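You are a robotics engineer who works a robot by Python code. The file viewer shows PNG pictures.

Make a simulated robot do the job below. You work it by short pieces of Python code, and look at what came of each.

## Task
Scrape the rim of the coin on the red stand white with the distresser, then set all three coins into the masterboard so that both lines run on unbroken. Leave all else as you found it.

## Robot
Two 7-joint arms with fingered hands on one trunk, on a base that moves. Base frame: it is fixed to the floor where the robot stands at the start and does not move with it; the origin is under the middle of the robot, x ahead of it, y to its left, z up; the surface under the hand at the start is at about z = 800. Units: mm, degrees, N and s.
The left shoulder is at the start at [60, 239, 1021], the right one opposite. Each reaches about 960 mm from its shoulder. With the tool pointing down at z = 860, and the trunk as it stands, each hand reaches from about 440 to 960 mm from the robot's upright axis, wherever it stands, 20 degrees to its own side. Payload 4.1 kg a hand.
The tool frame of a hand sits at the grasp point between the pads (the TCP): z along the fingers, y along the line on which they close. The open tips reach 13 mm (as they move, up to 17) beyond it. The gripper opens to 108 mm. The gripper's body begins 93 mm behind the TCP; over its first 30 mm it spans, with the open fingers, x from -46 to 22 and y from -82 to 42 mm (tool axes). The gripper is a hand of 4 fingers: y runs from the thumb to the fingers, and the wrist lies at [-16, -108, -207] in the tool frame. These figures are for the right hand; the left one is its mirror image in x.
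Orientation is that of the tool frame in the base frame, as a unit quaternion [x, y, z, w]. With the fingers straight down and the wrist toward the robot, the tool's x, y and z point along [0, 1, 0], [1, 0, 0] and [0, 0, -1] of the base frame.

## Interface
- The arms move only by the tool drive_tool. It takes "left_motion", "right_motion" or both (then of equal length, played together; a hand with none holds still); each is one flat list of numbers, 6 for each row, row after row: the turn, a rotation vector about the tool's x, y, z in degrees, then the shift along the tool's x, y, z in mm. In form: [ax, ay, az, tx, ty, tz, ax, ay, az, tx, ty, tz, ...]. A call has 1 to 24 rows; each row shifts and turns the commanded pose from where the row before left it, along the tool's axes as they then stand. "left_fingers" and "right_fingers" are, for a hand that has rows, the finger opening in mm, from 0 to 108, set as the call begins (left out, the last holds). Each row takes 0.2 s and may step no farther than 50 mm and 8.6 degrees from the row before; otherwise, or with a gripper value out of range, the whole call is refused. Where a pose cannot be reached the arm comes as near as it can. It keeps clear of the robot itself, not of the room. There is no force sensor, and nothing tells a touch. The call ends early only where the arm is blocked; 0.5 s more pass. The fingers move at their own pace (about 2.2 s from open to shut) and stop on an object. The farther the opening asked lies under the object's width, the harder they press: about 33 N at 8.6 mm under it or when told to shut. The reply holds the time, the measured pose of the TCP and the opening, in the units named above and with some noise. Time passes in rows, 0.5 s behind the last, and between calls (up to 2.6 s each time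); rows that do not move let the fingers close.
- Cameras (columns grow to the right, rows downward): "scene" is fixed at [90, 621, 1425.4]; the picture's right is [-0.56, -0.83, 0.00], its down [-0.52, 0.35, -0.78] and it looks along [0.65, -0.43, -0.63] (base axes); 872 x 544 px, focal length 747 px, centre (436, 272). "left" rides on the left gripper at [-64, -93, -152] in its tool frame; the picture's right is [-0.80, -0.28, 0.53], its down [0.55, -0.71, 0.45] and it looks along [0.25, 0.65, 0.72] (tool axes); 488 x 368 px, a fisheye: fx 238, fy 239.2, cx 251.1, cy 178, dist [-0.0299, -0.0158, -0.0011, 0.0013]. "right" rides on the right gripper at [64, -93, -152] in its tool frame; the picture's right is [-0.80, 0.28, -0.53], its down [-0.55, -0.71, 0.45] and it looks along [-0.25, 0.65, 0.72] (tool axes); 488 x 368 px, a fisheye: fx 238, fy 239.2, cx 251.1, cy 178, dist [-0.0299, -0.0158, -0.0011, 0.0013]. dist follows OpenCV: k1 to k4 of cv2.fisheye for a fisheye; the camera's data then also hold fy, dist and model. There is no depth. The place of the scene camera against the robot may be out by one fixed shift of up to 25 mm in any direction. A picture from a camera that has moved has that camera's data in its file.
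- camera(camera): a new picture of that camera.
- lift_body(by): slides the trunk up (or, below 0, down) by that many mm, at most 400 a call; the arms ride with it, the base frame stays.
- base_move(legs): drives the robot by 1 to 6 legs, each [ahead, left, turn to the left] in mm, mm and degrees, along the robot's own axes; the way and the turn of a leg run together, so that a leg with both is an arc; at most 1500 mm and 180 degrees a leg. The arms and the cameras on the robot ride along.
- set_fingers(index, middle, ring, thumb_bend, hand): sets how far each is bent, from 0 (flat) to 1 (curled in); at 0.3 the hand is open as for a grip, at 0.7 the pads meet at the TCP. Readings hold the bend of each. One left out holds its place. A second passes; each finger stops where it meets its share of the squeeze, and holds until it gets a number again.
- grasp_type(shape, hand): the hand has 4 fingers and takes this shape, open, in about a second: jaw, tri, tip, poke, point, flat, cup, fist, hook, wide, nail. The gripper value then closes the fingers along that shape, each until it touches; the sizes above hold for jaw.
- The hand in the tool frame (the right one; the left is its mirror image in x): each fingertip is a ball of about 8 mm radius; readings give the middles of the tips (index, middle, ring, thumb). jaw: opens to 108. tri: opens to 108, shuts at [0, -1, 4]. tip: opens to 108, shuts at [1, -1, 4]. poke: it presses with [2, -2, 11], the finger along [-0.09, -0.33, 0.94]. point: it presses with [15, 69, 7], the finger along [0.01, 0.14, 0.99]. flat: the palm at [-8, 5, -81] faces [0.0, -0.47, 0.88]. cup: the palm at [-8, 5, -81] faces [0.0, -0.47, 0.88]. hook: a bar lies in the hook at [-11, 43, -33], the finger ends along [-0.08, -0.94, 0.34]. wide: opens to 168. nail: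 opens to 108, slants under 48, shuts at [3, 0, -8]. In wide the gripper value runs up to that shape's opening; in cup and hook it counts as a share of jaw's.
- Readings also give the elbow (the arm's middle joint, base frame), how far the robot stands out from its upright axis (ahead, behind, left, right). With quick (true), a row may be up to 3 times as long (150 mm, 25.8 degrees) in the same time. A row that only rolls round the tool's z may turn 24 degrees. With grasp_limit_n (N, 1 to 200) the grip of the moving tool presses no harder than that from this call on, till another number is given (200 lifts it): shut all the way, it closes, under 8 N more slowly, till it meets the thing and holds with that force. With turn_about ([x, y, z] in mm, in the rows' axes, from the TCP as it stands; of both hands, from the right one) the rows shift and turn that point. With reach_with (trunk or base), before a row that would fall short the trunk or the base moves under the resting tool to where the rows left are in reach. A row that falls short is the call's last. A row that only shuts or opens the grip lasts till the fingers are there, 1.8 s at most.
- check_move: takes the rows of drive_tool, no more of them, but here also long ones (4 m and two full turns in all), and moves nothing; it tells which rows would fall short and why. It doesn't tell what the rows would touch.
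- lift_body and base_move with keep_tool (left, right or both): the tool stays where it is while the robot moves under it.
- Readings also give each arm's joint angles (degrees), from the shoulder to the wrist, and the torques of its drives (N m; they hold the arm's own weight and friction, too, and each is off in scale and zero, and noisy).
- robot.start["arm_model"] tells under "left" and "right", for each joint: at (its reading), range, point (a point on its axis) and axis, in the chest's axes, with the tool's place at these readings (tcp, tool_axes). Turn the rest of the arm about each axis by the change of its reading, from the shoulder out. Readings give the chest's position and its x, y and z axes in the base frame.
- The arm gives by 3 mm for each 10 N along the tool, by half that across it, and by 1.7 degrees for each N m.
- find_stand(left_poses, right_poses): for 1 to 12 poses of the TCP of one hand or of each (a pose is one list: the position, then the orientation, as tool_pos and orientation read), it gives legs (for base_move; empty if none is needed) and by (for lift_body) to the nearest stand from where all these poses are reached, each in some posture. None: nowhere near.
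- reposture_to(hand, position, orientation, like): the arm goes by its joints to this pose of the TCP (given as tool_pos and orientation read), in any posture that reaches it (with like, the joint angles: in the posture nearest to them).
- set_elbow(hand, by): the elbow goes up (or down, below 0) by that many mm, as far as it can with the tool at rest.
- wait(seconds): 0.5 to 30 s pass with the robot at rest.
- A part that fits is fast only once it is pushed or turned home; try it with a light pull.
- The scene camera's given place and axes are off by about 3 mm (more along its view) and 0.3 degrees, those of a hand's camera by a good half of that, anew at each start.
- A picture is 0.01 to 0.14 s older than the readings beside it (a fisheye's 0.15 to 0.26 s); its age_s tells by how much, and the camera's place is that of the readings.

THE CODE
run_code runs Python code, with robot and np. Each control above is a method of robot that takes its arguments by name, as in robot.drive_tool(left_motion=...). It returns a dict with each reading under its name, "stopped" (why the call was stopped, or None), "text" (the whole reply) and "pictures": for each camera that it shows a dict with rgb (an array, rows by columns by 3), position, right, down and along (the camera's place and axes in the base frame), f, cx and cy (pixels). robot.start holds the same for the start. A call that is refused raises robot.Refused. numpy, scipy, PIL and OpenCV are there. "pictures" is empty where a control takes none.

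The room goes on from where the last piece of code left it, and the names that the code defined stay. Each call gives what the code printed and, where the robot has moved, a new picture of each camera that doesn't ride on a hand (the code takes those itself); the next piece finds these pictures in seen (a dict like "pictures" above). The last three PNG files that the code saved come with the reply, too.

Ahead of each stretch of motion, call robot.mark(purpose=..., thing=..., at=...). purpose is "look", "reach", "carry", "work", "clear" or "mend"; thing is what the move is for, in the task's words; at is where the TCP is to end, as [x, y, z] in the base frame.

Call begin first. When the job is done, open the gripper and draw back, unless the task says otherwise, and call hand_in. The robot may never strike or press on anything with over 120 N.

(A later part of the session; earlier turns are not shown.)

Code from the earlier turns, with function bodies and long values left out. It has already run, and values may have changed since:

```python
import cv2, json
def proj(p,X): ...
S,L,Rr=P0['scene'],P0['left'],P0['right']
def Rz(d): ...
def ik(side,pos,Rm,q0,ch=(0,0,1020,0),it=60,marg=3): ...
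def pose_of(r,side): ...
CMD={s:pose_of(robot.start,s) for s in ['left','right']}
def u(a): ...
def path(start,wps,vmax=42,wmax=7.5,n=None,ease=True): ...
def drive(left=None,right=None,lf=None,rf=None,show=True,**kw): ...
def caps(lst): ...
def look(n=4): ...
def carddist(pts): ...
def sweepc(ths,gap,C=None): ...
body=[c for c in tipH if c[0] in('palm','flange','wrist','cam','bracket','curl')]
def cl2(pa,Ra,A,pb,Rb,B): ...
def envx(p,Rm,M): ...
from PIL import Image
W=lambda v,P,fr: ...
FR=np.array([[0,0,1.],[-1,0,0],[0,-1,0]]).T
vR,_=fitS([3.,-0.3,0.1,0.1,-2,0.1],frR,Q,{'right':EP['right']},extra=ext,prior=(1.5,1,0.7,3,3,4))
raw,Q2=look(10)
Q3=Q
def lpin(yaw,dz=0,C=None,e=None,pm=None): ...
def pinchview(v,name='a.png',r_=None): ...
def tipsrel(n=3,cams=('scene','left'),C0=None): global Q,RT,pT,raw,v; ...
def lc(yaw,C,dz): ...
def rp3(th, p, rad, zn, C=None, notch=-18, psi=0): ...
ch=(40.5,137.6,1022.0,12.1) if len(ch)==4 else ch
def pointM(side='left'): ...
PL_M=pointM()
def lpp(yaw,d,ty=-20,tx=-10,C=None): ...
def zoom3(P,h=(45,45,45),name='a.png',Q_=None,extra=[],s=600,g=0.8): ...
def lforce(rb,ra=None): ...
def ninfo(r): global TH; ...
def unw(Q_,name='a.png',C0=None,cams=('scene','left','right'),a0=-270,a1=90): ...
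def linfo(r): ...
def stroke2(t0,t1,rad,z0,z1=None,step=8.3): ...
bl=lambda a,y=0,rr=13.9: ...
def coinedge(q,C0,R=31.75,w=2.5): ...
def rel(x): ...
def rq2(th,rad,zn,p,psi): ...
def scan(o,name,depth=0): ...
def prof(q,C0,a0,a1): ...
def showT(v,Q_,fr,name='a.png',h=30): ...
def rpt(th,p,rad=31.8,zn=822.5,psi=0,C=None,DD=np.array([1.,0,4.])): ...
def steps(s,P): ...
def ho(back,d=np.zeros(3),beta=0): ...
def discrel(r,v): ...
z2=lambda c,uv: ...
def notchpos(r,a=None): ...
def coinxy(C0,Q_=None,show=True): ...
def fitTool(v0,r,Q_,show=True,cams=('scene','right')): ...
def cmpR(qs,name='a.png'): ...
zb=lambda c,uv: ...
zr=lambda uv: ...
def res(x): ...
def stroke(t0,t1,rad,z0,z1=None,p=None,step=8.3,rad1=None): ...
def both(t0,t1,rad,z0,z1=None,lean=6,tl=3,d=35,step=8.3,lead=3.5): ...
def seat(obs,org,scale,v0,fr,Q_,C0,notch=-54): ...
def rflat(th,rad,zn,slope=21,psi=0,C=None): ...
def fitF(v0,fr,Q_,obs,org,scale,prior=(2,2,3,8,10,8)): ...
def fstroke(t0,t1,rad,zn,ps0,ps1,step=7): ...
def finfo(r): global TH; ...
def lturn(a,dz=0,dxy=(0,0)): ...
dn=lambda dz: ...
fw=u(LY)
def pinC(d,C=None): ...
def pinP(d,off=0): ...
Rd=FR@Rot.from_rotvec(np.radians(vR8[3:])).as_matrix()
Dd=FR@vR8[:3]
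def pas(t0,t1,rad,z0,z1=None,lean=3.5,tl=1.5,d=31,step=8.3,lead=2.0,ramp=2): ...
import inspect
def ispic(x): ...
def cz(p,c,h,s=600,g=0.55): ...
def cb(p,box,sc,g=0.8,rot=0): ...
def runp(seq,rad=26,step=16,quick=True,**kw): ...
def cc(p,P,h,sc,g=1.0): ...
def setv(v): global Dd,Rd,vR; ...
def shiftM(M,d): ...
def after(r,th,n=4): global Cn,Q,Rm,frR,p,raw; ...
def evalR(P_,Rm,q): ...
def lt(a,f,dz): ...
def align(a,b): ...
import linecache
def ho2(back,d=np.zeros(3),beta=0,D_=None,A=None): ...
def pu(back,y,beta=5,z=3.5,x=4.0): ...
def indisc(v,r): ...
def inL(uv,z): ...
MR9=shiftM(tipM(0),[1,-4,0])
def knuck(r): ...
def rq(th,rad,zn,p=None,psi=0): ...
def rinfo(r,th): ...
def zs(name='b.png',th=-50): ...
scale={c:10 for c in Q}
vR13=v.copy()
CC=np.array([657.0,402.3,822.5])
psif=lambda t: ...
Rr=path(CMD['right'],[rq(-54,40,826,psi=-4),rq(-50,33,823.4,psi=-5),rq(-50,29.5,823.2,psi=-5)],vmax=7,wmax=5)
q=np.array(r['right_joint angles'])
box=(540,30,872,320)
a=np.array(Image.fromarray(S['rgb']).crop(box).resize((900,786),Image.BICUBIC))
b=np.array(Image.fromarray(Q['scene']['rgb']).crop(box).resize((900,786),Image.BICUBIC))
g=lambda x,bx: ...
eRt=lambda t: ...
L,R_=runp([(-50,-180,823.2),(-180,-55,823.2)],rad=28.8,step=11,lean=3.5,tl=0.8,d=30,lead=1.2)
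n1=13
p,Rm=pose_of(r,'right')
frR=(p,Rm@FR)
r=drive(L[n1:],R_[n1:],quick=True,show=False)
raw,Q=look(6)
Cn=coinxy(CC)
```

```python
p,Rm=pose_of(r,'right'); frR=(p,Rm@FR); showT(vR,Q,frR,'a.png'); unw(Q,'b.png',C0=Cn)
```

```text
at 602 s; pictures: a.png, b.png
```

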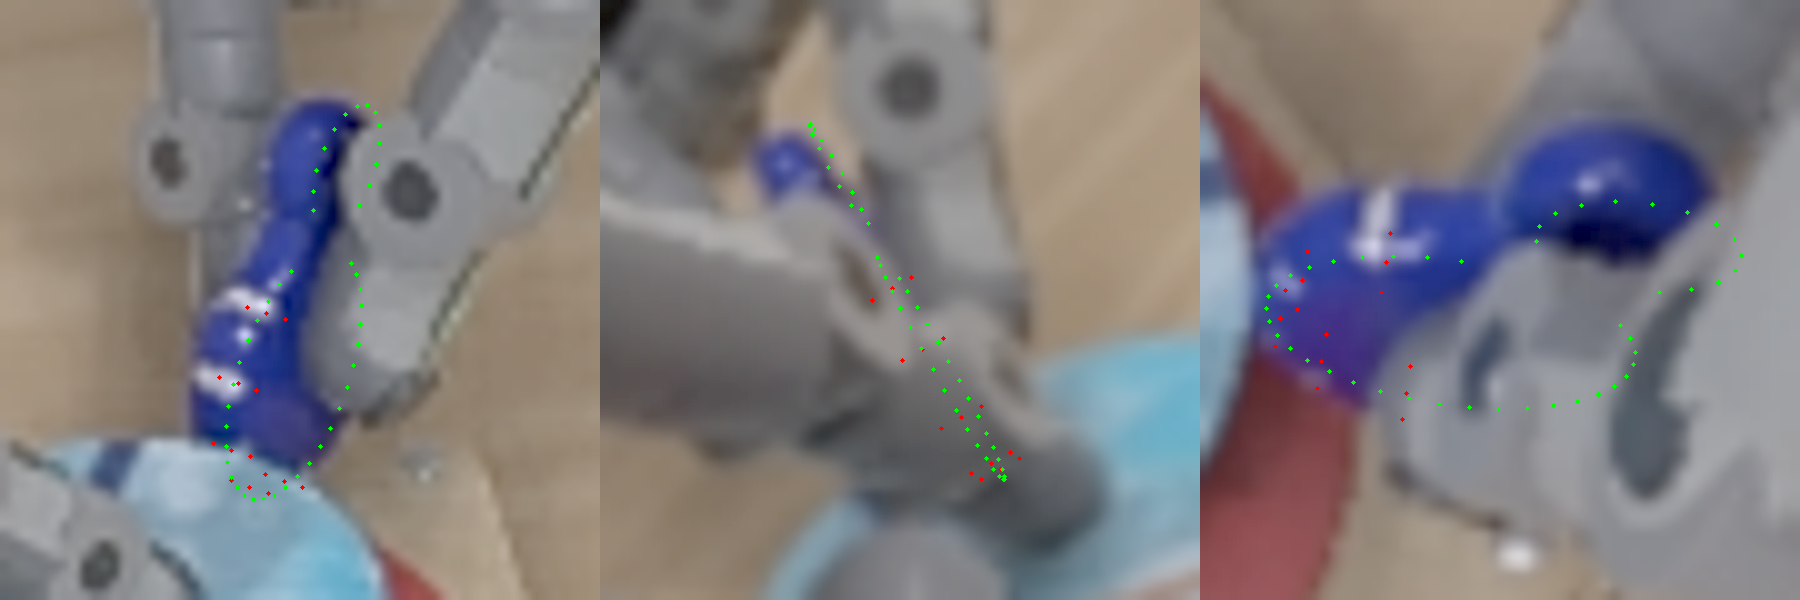

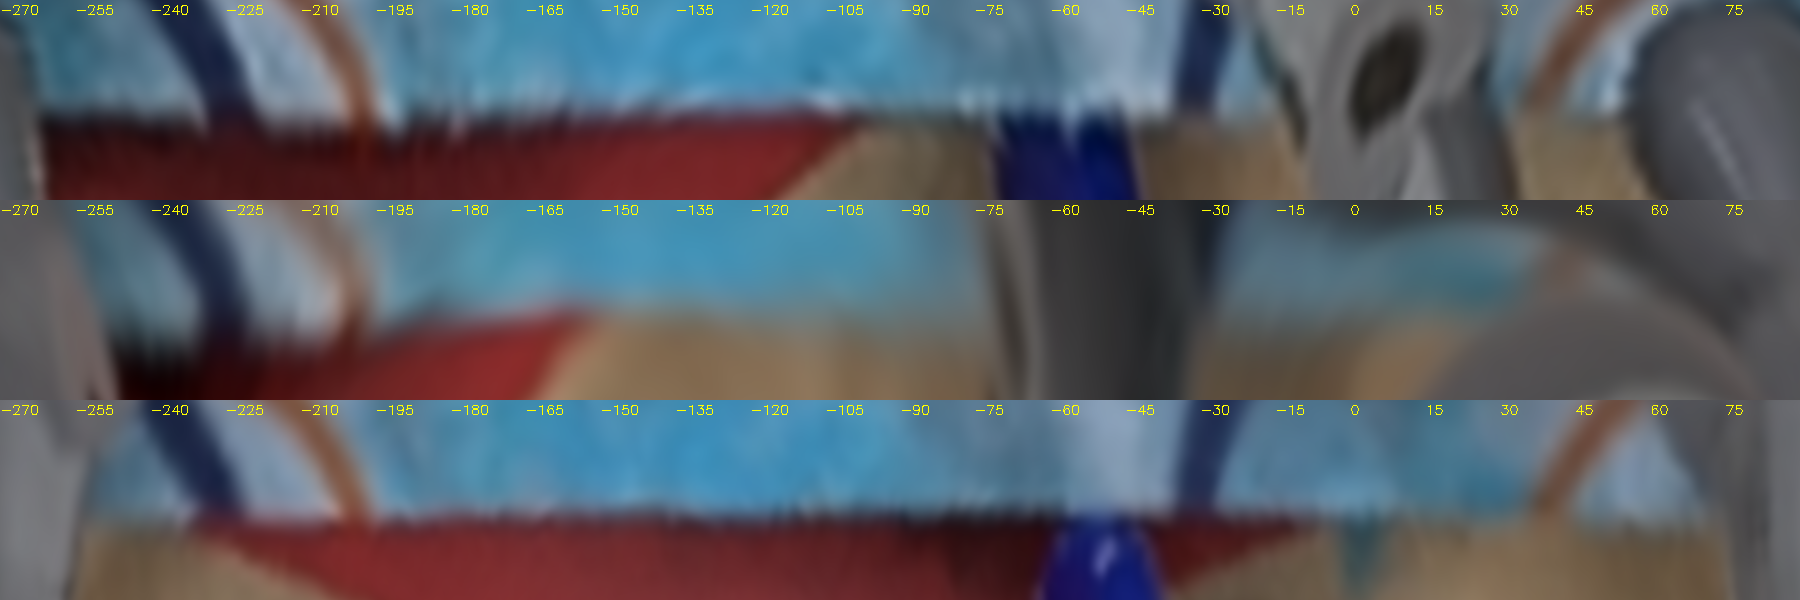

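```python
setv([8.8,-5.6,4.0,-8,-5,-4.7]); CC=np.array([657.8,403.6,822.5]); psif=lambda t:np.interp(t,[-182,-160,-78,-50],[14,2,0,-5])
L,R_=runp([(-55,-180,823.2),(-180,-56,823.0)],rad=29.0,step=16,lean=3.5,tl=0.8,d=30,lead=1.2); n1=9
print(len(L),steps('right',R_),cl2(*pinP(11,3*u(-180)),PL_M,*R_[n1-1],MR9))
if cl2(*pinP(11,3*u(-180)),PL_M,*R_[n1-1],MR9)[0]>8:
    for k in range(2):
        r=drive(L[:n1],R_[:n1],quick=True,show=False); rinfo(r,-180)
        r=drive(L[n1:],R_[n1:],quick=True,show=False); rinfo(r,-56); cd=carddist(ik('right',*pose_of(r,'right'),np.array(r['right_joint angles']),ch)[2]); print(cd)
        if cd<68: break
    raw,Q=look(6); Cn=coinxy(CC); zs('a.png',-55); zoom3(CC,(45,55,55),'b.png')
```

```text
18 (np.float64(15.2), np.float64(17.9)) (np.float64(5.4), 'cam', 'wrist')
at 602 s; pictures: none, as the robot has not moved
```

```python
psif=lambda t:np.interp(t,[-182,-160,-78,-50],[17,4,0,-5])
L,R_=runp([(-55,-179,823.2),(-179,-56,823.0)],rad=29.0,step=16,lean=3.5,tl=0.8,d=30,lead=1.2); n1=9
c_=cl2(*pinP(11,3*u(-180)),PL_M,*R_[n1-1],MR9); print(c_)
if c_[0]>10:
    for k in range(2):
        r=drive(L[:n1],R_[:n1],quick=True,show=False); rinfo(r,-179)
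        r=drive(L[n1:],R_[n1:],quick=True,show=False); rinfo(r,-56); cd=carddist(ik('right',*pose_of(r,'right'),np.array(r['right_joint angles']),ch)[2]); print(cd)
        if cd<68: break
    raw,Q=look(6); Cn=coinxy(CC); zs('a.png',-55); zoom3(CC,(45,55,55),'b.png')
```

```text
(np.float64(15.0), 'cam', 'wrist')
th -179 err rad 0.6 tan -0.3 z 0.0 notch r 29.7 th 178 z 823.1 wrist [-2.01, -1.19, 0.27] tips [[2.5, 4.8, 3.8], [-0.1, -11.7, 3.4]]
th -56 err rad 1.1 tan -1.4 z -0.6 notch r 30.1 th -57 z 822.5 wrist [0.75, -1.9, 0.04] tips [[3.1, 4.2, 2.4], [-0.1, -12.9, 2.8]]
97
th -179 err rad -0.3 tan -0.9 z 1.2 notch r 28.8 th 177 z 824.3 wrist [-2.03, -1.11, 0.25] tips [[2.8, 3.6, 2.8], [-0.1, -12.9, 2.8]]
th -56 err rad 2.5 tan 0.7 z 1.4 notch r 31.6 th -53 z 824.5 wrist [0.55, -1.42, 0.04] tips [[3.2, 3.6, 3.4], [-0.1, -12.9, 2.8]]
95
scene [658.3 404.3] {'navy': [-30.3, -16.6, 6.8, 26.4, 65.0, 131.5], 'orange': [5.8, 41.4, 158.5]}
left [658.8 404.5] {'navy': [-43.8, 67.6, 132.8], 'orange': [-68.7, 42.2, 102.8, 159.1]}
right [657.5 405. ] {'navy': [-29.8, 128.9], 'orange': [44.2, 156.0]}
at 611 s; pictures: scene, a.png, b.png
```

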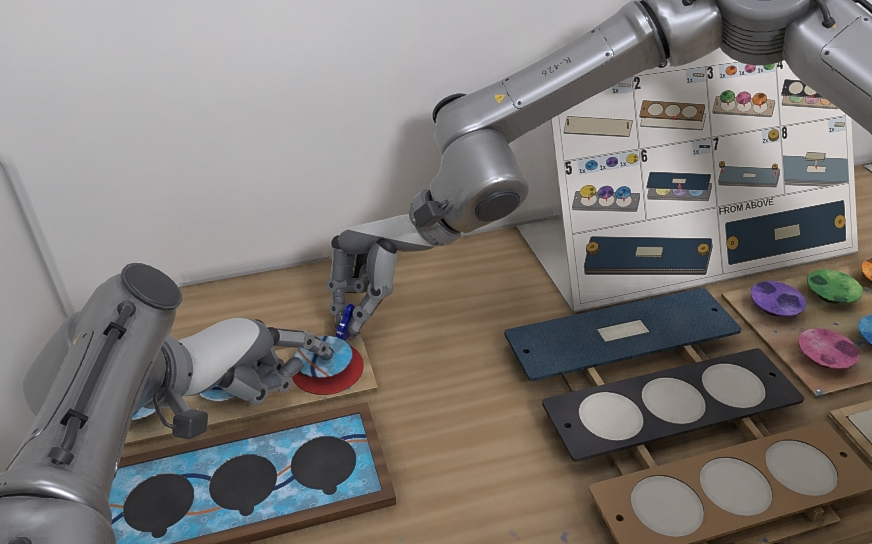

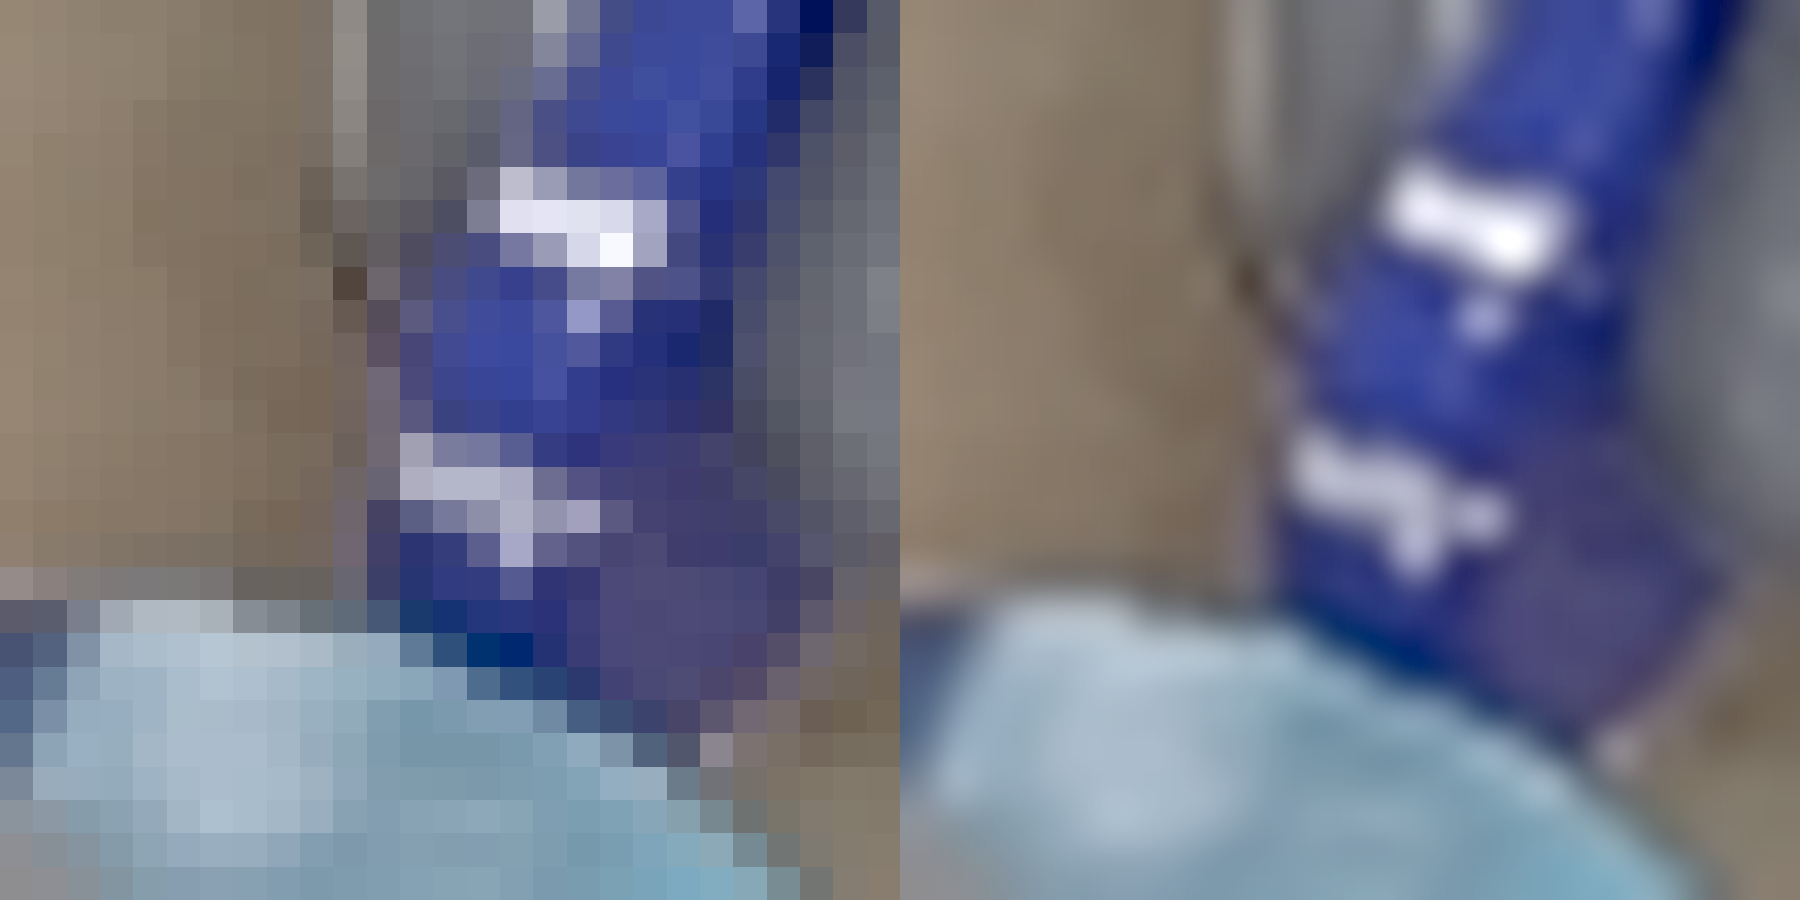

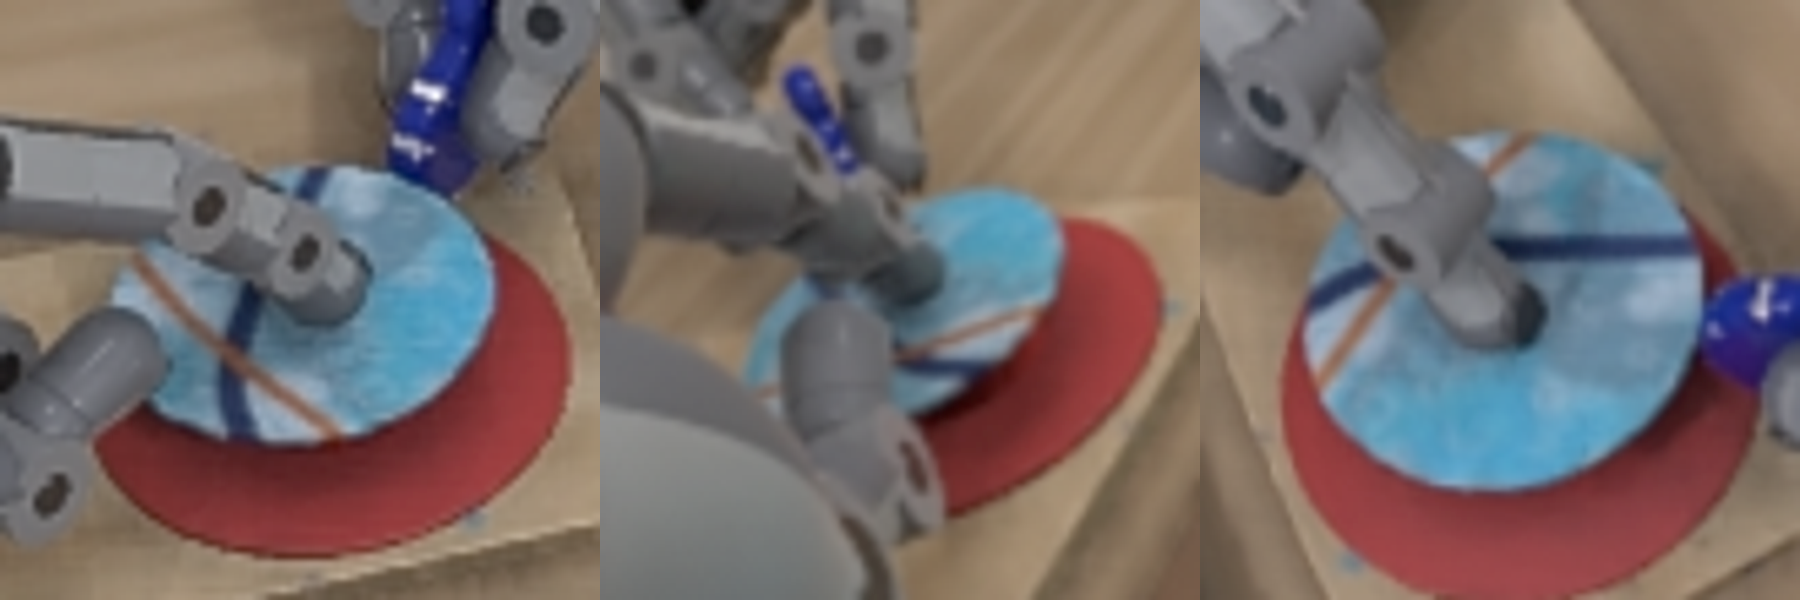

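```python
rows=[]
for Qq in (Q2,Q3):
    rows.append(np.hstack([cc(Qq[c],np.array([655.4,402.3,823.5]),h,620) for c,h in (('scene',70),('left',90),('right',90))]))
Image.fromarray(np.vstack(rows)).save('a.png')
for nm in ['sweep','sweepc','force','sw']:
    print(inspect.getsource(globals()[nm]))
fn=sweepc.__code__.co_filename; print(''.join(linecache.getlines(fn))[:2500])
```

```text
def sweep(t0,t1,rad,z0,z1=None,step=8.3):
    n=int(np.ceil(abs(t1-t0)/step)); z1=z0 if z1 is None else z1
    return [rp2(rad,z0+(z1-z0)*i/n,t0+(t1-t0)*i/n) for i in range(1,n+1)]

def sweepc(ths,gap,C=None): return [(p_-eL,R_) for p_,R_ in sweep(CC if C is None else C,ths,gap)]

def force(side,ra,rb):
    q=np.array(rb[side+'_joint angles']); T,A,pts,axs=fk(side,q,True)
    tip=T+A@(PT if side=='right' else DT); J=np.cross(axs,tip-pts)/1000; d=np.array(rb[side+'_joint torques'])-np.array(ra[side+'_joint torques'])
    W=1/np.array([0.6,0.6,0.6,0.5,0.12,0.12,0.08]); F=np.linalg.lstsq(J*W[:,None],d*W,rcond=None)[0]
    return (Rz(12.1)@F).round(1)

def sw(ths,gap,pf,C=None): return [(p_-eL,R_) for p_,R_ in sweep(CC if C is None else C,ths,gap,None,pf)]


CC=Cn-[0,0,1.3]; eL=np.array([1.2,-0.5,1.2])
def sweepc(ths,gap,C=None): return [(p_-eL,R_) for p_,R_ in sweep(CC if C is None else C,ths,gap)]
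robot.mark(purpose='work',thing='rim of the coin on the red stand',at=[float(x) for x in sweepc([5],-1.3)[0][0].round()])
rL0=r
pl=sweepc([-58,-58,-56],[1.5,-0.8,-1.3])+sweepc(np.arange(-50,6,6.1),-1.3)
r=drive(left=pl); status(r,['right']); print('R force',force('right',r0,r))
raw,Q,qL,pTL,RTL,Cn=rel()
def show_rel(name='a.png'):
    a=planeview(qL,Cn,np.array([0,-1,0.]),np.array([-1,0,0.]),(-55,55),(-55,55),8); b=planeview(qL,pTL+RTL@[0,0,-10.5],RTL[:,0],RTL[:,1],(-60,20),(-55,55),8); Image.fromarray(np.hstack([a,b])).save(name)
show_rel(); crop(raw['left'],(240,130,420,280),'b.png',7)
at 611 s; pictures: a.png
```

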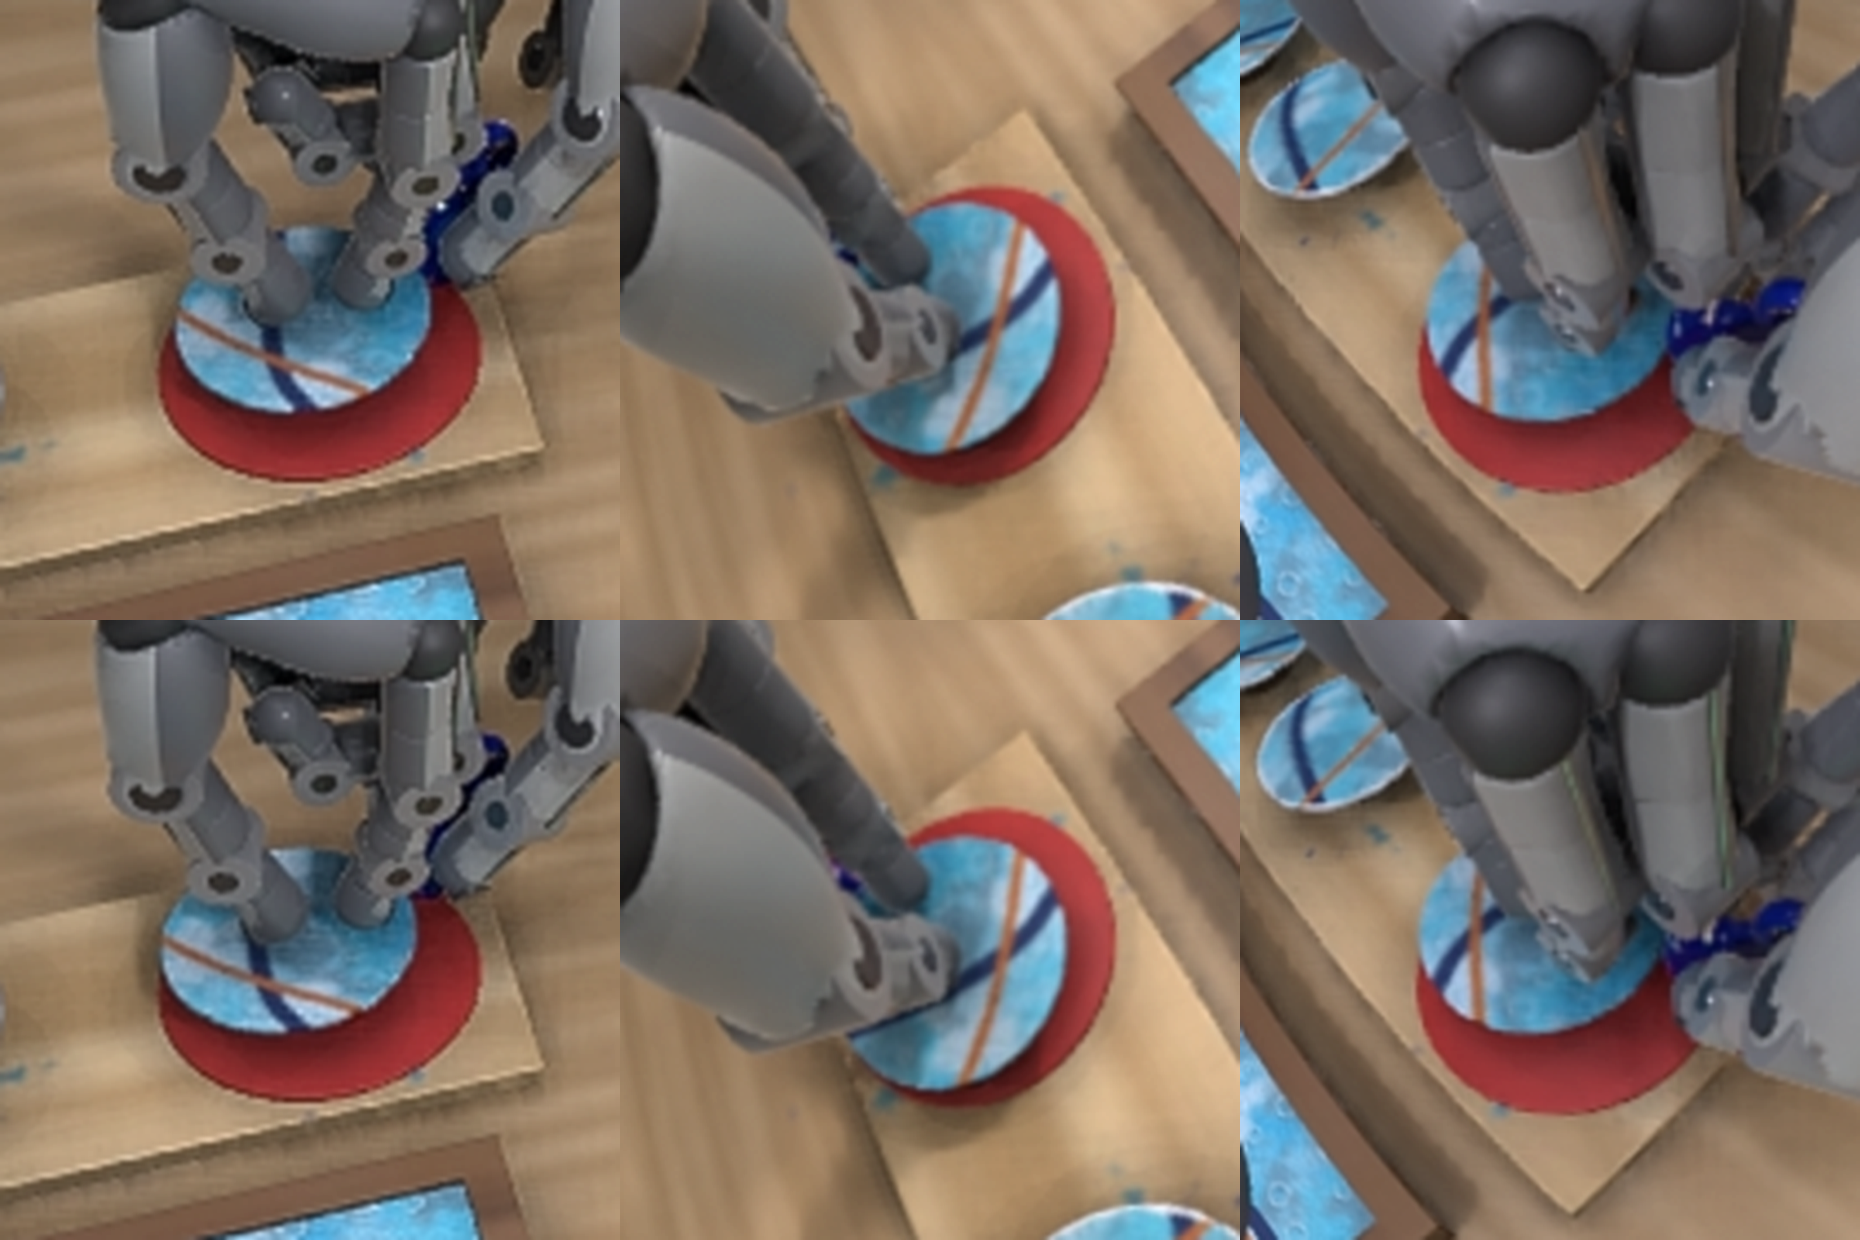

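```python
print(body)
Hh=body+[('index',(3,3.6,3.4),(3,17,-12),7.5,9),('index',(3,17,-12),(4,33,-38),9,10),('index',(4,33,-38),(9,30,-82),10,11),('thumb',(0,-12.9,2.8),(0,-29,-13),8,11),('thumb',(0,-29,-13),(-3,-39,-48),11,13),('thumb',(-3,-39,-48),(0,-28,-100),15,21)]
MRx=caps(Hh)
p,Rm=pose_of(r,'right'); frR=(p,Rm@FR); showT(vR,Q,frR,'a.png')
```

```text
[('palm', (9, 28, -86), (-30, 28, -88), 13, 13), ('palm', (4, 22, -92), (-3, -50, -143), 17, 24), ('palm', (-28, 22, -92), (-25, -50, -143), 17, 24), ('flange', (-16, -58, -142), (-16, -75, -163), 36, 40), ('wrist', (-16, -92, -186), (-16, -108, -207), 55, 68), ('cam', (66, -100, -160), (68, -108, -168), 19, 19), ('bracket', (55, -100, -165), (15, -85, -165), 9, 9), ('curl', (-10, 4, -36), (-10, 32, -36), 10, 10), ('curl', (-28, 2, -42), (-29, 30, -40), 10, 10)]
at 611 s; pictures: a.png
```

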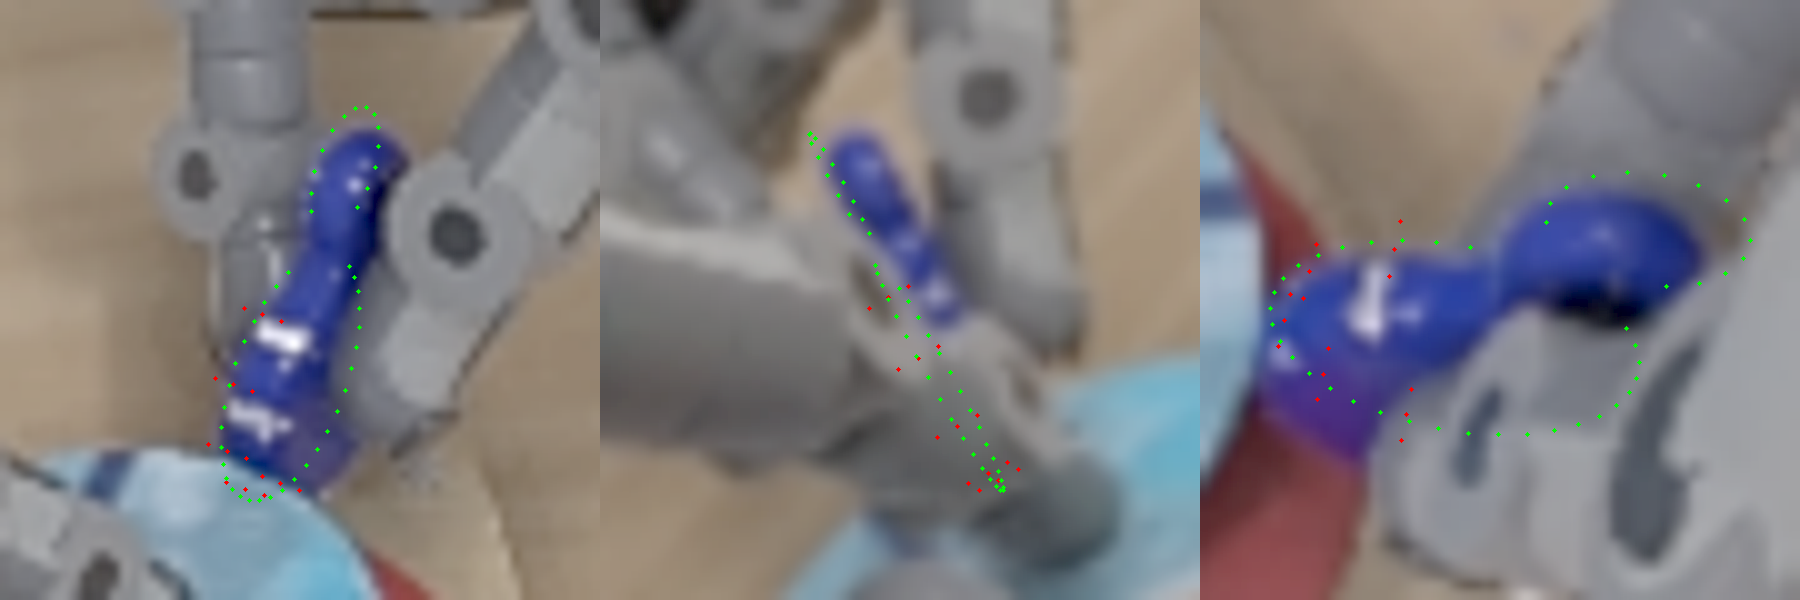

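```python
Pc=W(vR,np.array([[-8,0,0.]]),frR)[0]
org={c:proj(Q[c],Pc)[0].astype(int)-30 for c in Q}
obs={'scene':[(bl(-126),(283,337)),(bl(-90),(255,415)),(np.array([-31,-2,0.]),(378,143))],
     'left':[(bl(-126),(337,295)),(np.array([-31,-2,0.]),(252,148))],
     'right':[(bl(-126,-2.6),(177,268)),(bl(-126,2.6),(167,332)),(bl(-90,1.0),(82,352))]}
v=fitF(vR,frR,Q,obs,org,scale,prior=(3,3,3,6,6,10)); print(indisc(v,r)); vR14=v.copy(); setv(v)
CC=np.array([658.2,404.5,822.5]); PLp=pose_of(r,'left'); ql,el,ptl=ik('left',*PLp,np.array(r['left_joint angles']),ch)
def nflat(th,rad,zn,az,tau,rho):
    # hand z axis at azimuth th+180+az, pitched down tau, thumb on top, rolled rho
    a=th+180+az; z=np.cos(np.radians(tau))*u(a)-np.sin(np.radians(tau))*np.array([0,0,1.]); x=np.cross([0,0,-1.],u(a)); y=np.cross(z,x)
    Rm=np.stack([x,y,z],1)@Rz(rho); Rw=Rm@Rd; n=Rw[:,2]; d=-u(th); e=d-(d@n)*n; e/=np.linalg.norm(e)
    D=np.array([CC[0],CC[1],zn])+rad*u(th)-15*e
    return D-Rm@Dd,Rm,np.degrees(np.arccos(abs(n[2]))),np.degrees(np.arctan2(e@Rw[:,1],e@Rw[:,0]))
best=[]
for th in (-85,-100,-115,-130):
  for az in (-45,-30,-15,0,15,30,45):
    for rho in (-20,-10,0,10,20):
      for tau in np.arange(12,45,2):
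        P_,Rm,tilt,ca=nflat(th,31.8,822.5,az,tau,rho); en=envx(P_,Rm,MRx)
        if en[0]>=3: best.append((round(tilt,1),th,az,tau,rho,round(ca),en)); break
best.sort(key=lambda x:x[0])
for b in best[:14]:
    P_,Rm,_,_=nflat(b[1],31.8,822.5,*b[2:5]); print(b,evalR(P_,Rm,np.array([127,28,-122,98,-100,48,-43.]))[1])
```

```text
[ 10.5  -5.5   7.6 -11.4  -5.4  -6.1  -0.3   0.    0.7   0.4  -0.    0.2] [1.3 0.9 1.6 4.9 2.8 2.3] rms 0.84
[[-8.4  3.6 -9.9]
 [-7.6  3.6  6.9]]
(np.float64(20.9), -85, 15, np.int64(24), 20, -6, (np.float64(3.1), 'table', 'index')) e 0 m 42 hh 34.7 index thumb env 5.0 table card 36 wall 445 arms 433
(np.float64(20.9), -100, 15, np.int64(24), 20, -6, (np.float64(3.1), 'table', 'index')) e 0 m 42 hh 34.4 index thumb env 5.0 table card 53 wall 472 arms 433
(np.float64(20.9), -100, 30, np.int64(24), 20, -22, (np.float64(3.1), 'table', 'index')) e 0 m 42 hh 34.3 index thumb env 5.1 table card 40 wall 448 arms 429
(np.float64(20.9), -115, 15, np.int64(24), 20, -6, (np.float64(3.1), 'table', 'index')) e 0 m 40 hh 34.2 index thumb env 5.0 table card 82 wall 486 arms 426
(np.float64(20.9), -115, 30, np.int64(24), 20, -22, (np.float64(3.1), 'table', 'index')) e 0 m 42 hh 34.1 index thumb env 5.1 table card 60 wall 472 arms 427
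(np.float64(20.9), -130, 15, np.int64(24), 20, -6, (np.float64(3.1), 'table', 'index')) e 0 m 35 hh 34.2 index thumb env 5.0 table card 119 wall 486 arms 411
(np.float64(20.9), -130, 30, np.int64(24), 20, -22, (np.float64(3.1), 'table', 'index')) e 0 m 40 hh 34.1 index thumb env 5.1 table card 87 wall 483 arms 419
(np.float64(21.4), -85, -15, np.int64(26), 10, 22, (np.float64(3.4), 'table', 'index')) e 0 m 39 hh 33.6 index thumb env 5.5 table card 88 wall 478 arms 421
(np.float64(21.4), -85, 0, np.int64(26), 10, 6, (np.float64(3.5), 'table', 'index')) e 0 m 41 hh 34.3 index thumb env 5.6 table card 63 wall 469 arms 428
(np.float64(21.4), -85, 15, np.int64(26), 10, -10, (np.float64(3.1), 'table', 'index')) e 0 m 42 hh 34.8 index thumb env 5.3 table card 46 wall 451 arms 428
(np.float64(21.4), -100, -15, np.int64(26), 10, 22, (np.float64(3.4), 'table', 'index')) e 0 m 35 hh 33.3 index thumb env 5.5 table card 127 wall 480 arms 408
(np.float64(21.4), -100, 0, np.int64(26), 10, 6, (np.float64(3.5), 'table', 'index')) e 0 m 38 hh 34.0 index thumb env 5.6 table card 95 wall 481 arms 420
(np.float64(21.4), -100, 15, np.int64(26), 10, -10, (np.float64(3.1), 'table', 'index')) e 0 m 41 hh 34.5 index thumb env 5.3 table card 69 wall 472 arms 425
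(np.float64(21.4), -115, -15, np.int64(26), 10, 22, (np.float64(3.4), 'table', 'index')) e 0 m 31 hh 33.1 index thumb env 5.5 table card 176 wall 469 arms 387
at 611 s; pictures: none, as the robot has not moved
```

```python
eF=np.array([-2.5,1.0,1.2]); AZ,TAU,RHO=28,27,14
def nf(th,rad,zn=822.8,az=None):
    P_,Rm,_,_=nflat(th,rad,zn,AZ if az is None else az,TAU,RHO); return P_-eF,Rm
q=np.array(r['right_joint angles']); c0=CMD['right']
w1=(c0[0]+10*u(-56)+[0,0,1],c0[1]); w2=rq(-95,62,850,p=45); w3=nf(-135,55,845)
Rr=[(c0[0]+4*u(-56),c0[1])]+path((c0[0]+4*u(-56),c0[1]),[w1,w2,w3,nf(-140,40,824)],vmax=20,wmax=7.8); print(len(Rr),steps('right',Rr))
MR9o=MR9; MR9=MRx
for x in Rr[::2]+[Rr[-1]]: q,s=evalR(x[0]+eF,x[1],q); print(s)
for th in (-122,-135,-150,-165):
    P_,Rm=nf(th,31.8); q,s=evalR(P_+eF,Rm,q); print(th,s,nflat(th,31.8,822.8,AZ,TAU,RHO)[2:])
```

```text
23 (np.float64(7.7), np.float64(16.2))
e 0 m 34 hh 39.4 index thumb env 10.8 plank card 93 wall 484 arms 426
e 0 m 28 hh 51.3 index thumb env 15.6 plank card 109 wall 498 arms 436
e 0 m 35 hh 63.5 index thumb env 31.9 plank card 141 wall 516 arms 441
e 0 m 38 hh 71.1 index thumb env 41.1 album card 175 wall 516 arms 433
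e 0 m 41 hh 71.5 index thumb env 29.9 album card 177 wall 508 arms 426
e 0 m 43 hh 72.4 index thumb env 21.9 album card 167 wall 502 arms 422
e 0 m 45 hh 73.3 index thumb env 17.8 album card 154 wall 498 arms 420
e 0 m 46 hh 73.5 index thumb env 18.3 album card 139 wall 495 arms 419
e 0 m 48 hh 72.4 index thumb env 23.3 album card 124 wall 494 arms 419
e 0 m 49 hh 69.1 index thumb env 19.5 album card 107 wall 494 arms 421
e 0 m 50 hh 61.9 index thumb env 17.9 album card 93 wall 492 arms 420
e 0 m 52 hh 43.1 index thumb env 6.5 table card 93 wall 478 arms 402
e 0 m 52 hh 43.1 index thumb env 6.5 table card 93 wall 478 arms 402
-122 e 0 m 60 hh 34.8 index thumb env 5.3 table card 54 wall 473 arms 413 (np.float64(22.406244138994946), np.float64(-22.37840382794475))
-135 e 0 m 55 hh 34.8 index thumb env 5.3 table card 81 wall 473 arms 401 (np.float64(22.406244138994946), np.float64(-22.378403827944755))
-150 e 0 m 51 hh 34.9 index thumb env 5.1 plank card 121 wall 462 arms 382 (np.float64(22.406244138994946), np.float64(-22.378403827944766))
-165 e 0 m 47 hh 34.2 index thumb env 4.5 frame card 166 wall 439 arms 354 (np.float64(22.406244138994946), np.float64(-22.37840382794474))
at 611 s; pictures: none, as the robot has not moved
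```

```python
AZ=22; q=np.array(r['right_joint angles'])
w2=rq(-105,50,850,p=45); w3=nf(-140,48,842)
Rr=[(c0[0]+4*u(-56),c0[1])]+path((c0[0]+4*u(-56),c0[1]),[w1,w2,w3,nf(-140,38,826)],vmax=20,wmax=7.9); print(len(Rr),steps('right',Rr))
ok=True
for x in Rr:
    q,s=evalR(x[0]+eF,x[1],q); t_=s.split(); ok&=float(t_[9])>5 and int(t_[12])>=85 and float(t_[5])>15
print(ok,s)
for th in (-132,-145,-160):
    P_,Rm=nf(th,31.8); q,s=evalR(P_+eF,Rm,q); print(th,s)
if ok:
    robot.mark(purpose='work',thing='rim of the coin on the red stand, with the distresser laid flatter',at=nf(-140,31)[0].round().tolist())
    r=drive(left=[pinP(30,0.5*fw)]*len(Rr),right=Rr); rRfree=r
    raw,Q=look(4); p,Rm=pose_of(r,'right'); frR=(p,Rm@FR); showT(vR,Q,frR,'a.png')
    Image.fromarray(np.hstack([Q['left']['rgb'],Q['right']['rgb']])).resize((1854,699),Image.BICUBIC).save('h.png')
```

```text
24 (np.float64(7.7), np.float64(12.3))
True e 0 m 51 hh 41.4 index thumb env 8.7 table card 91 wall 475 arms 396
-132 e 0 m 55 hh 34.6 index thumb env 5.5 table card 72 wall 475 arms 401
-145 e 0 m 52 hh 34.7 index thumb env 5.5 plank card 102 wall 464 arms 384
-160 e 0 m 51 hh 34.2 index thumb env 5.5 table card 140 wall 441 arms 356
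t 616.8 stopped None chest [37.5, 134.8, 1019.7]
left [637.  468.2 805.5] err [ 3.5 -2.1 18.9] rot [-4.3 -2.4  0.2] w 0.1 tips [[-15.0, 71.6, -1.1], [10.1, -8.3, -61.5], [26.8, -11.7, -67.8], [-11.1, 34.1, -29.1]] bend [0.26, 0.99, 1.0, 0.98] 
   q [80.3, 65.8, -81.9, 88.2, 145.7, -49.0, -56.0] tau [5.76, 3.23, -3.61, -0.37, -4.6, -1.93, -0.45]
right [606.4 362.8 831.1] err [-2.1 -0.5  1.5] rot [-0.2 -0.1  0.3] w 0.9 tips [[3.2, 3.6, 3.4], [-9.0, -2.6, -63.1], [-26.4, -4.3, -70.1], [-0.1, -12.9, 2.8]] bend [0.71, 1.0, 1.0, 0.67] 
   q [93.2, 37.4, -87.1, 92.9, -84.5, 49.7, 32.8] tau [30.12, 4.76, 7.49, -0.64, 0.99, -0.6, -0.08]
at 617 s; pictures: scene, a.png, h.png
```

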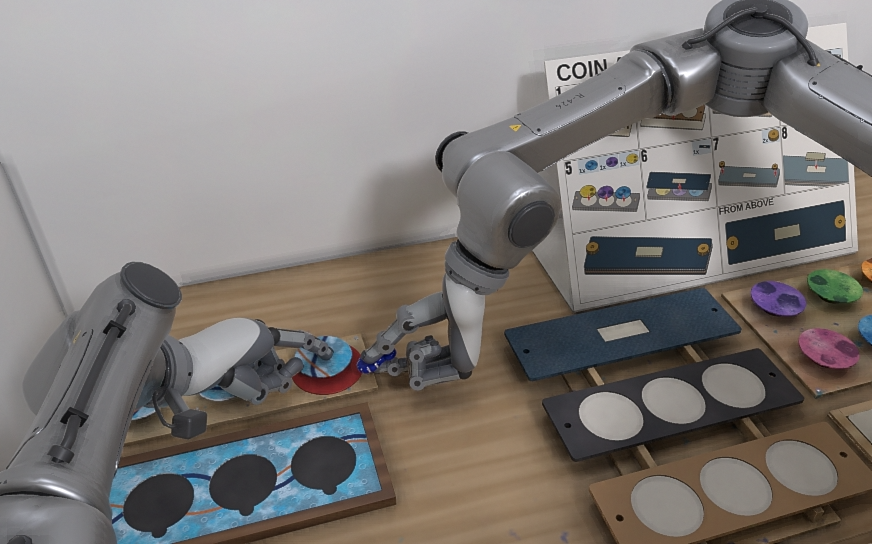

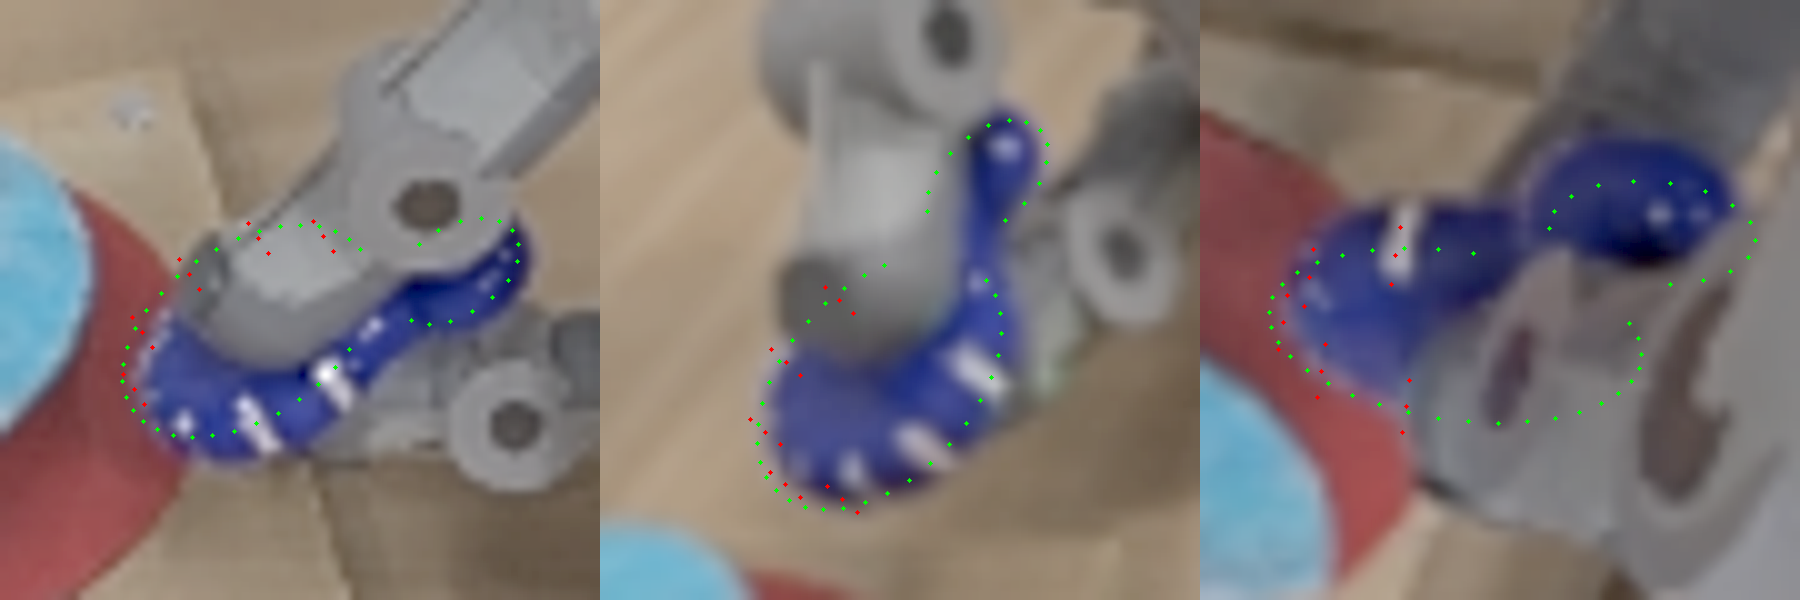

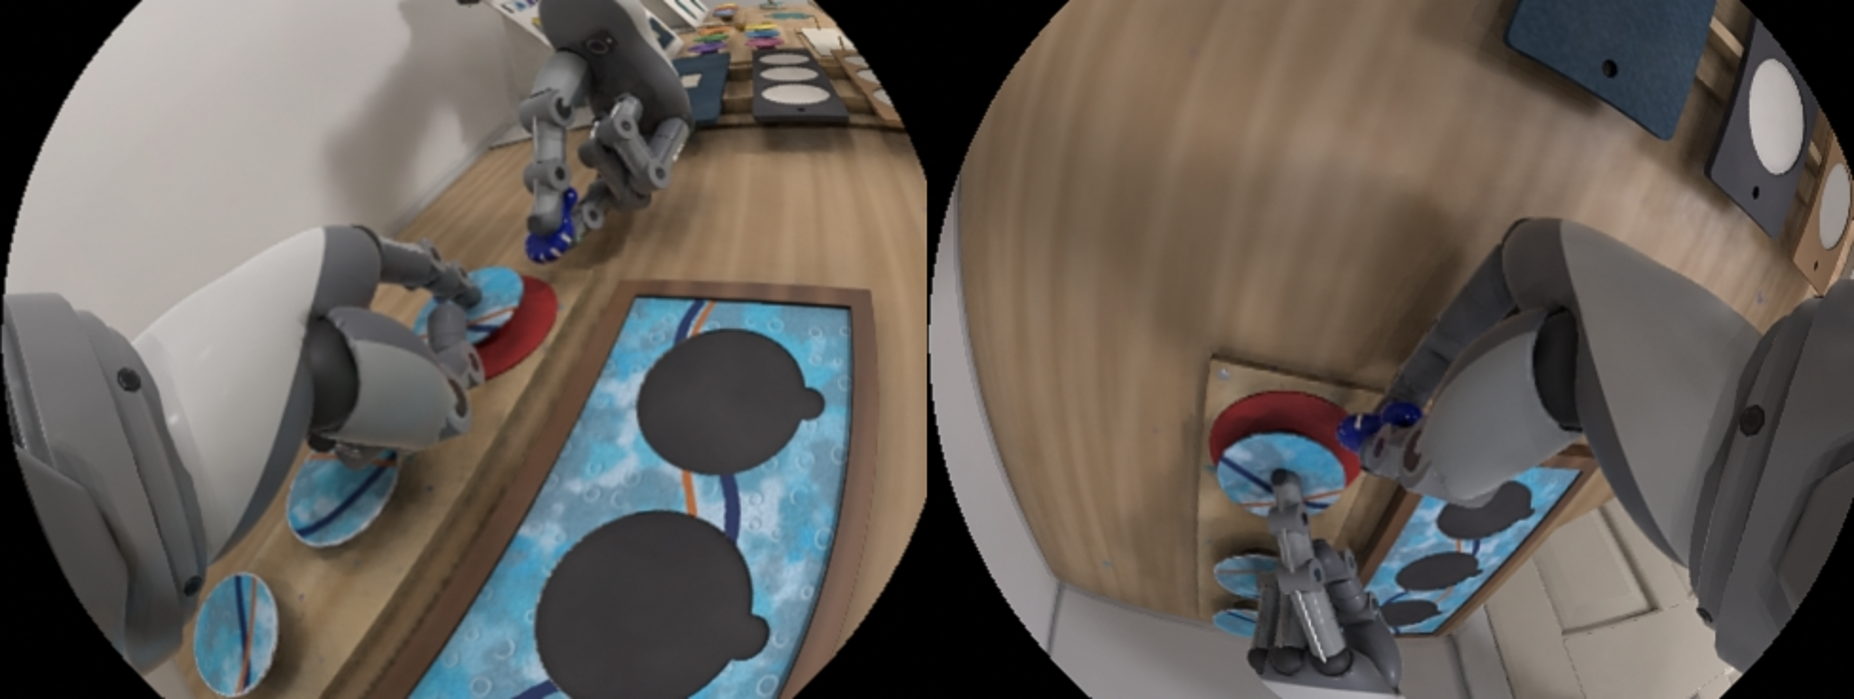

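```python
import inspect, linecache
raw,Q=look(6)
Image.fromarray(Q['scene']['rgb']).resize((1744,1088),Image.LANCZOS).save('a.png')
Image.fromarray(np.hstack([np.array(Image.fromarray(Q[c]['rgb']).resize((936,706),Image.LANCZOS)) for c in ('left','right')])).save('b.png')
```

```text
at 617 s; pictures: a.png, b.png
```

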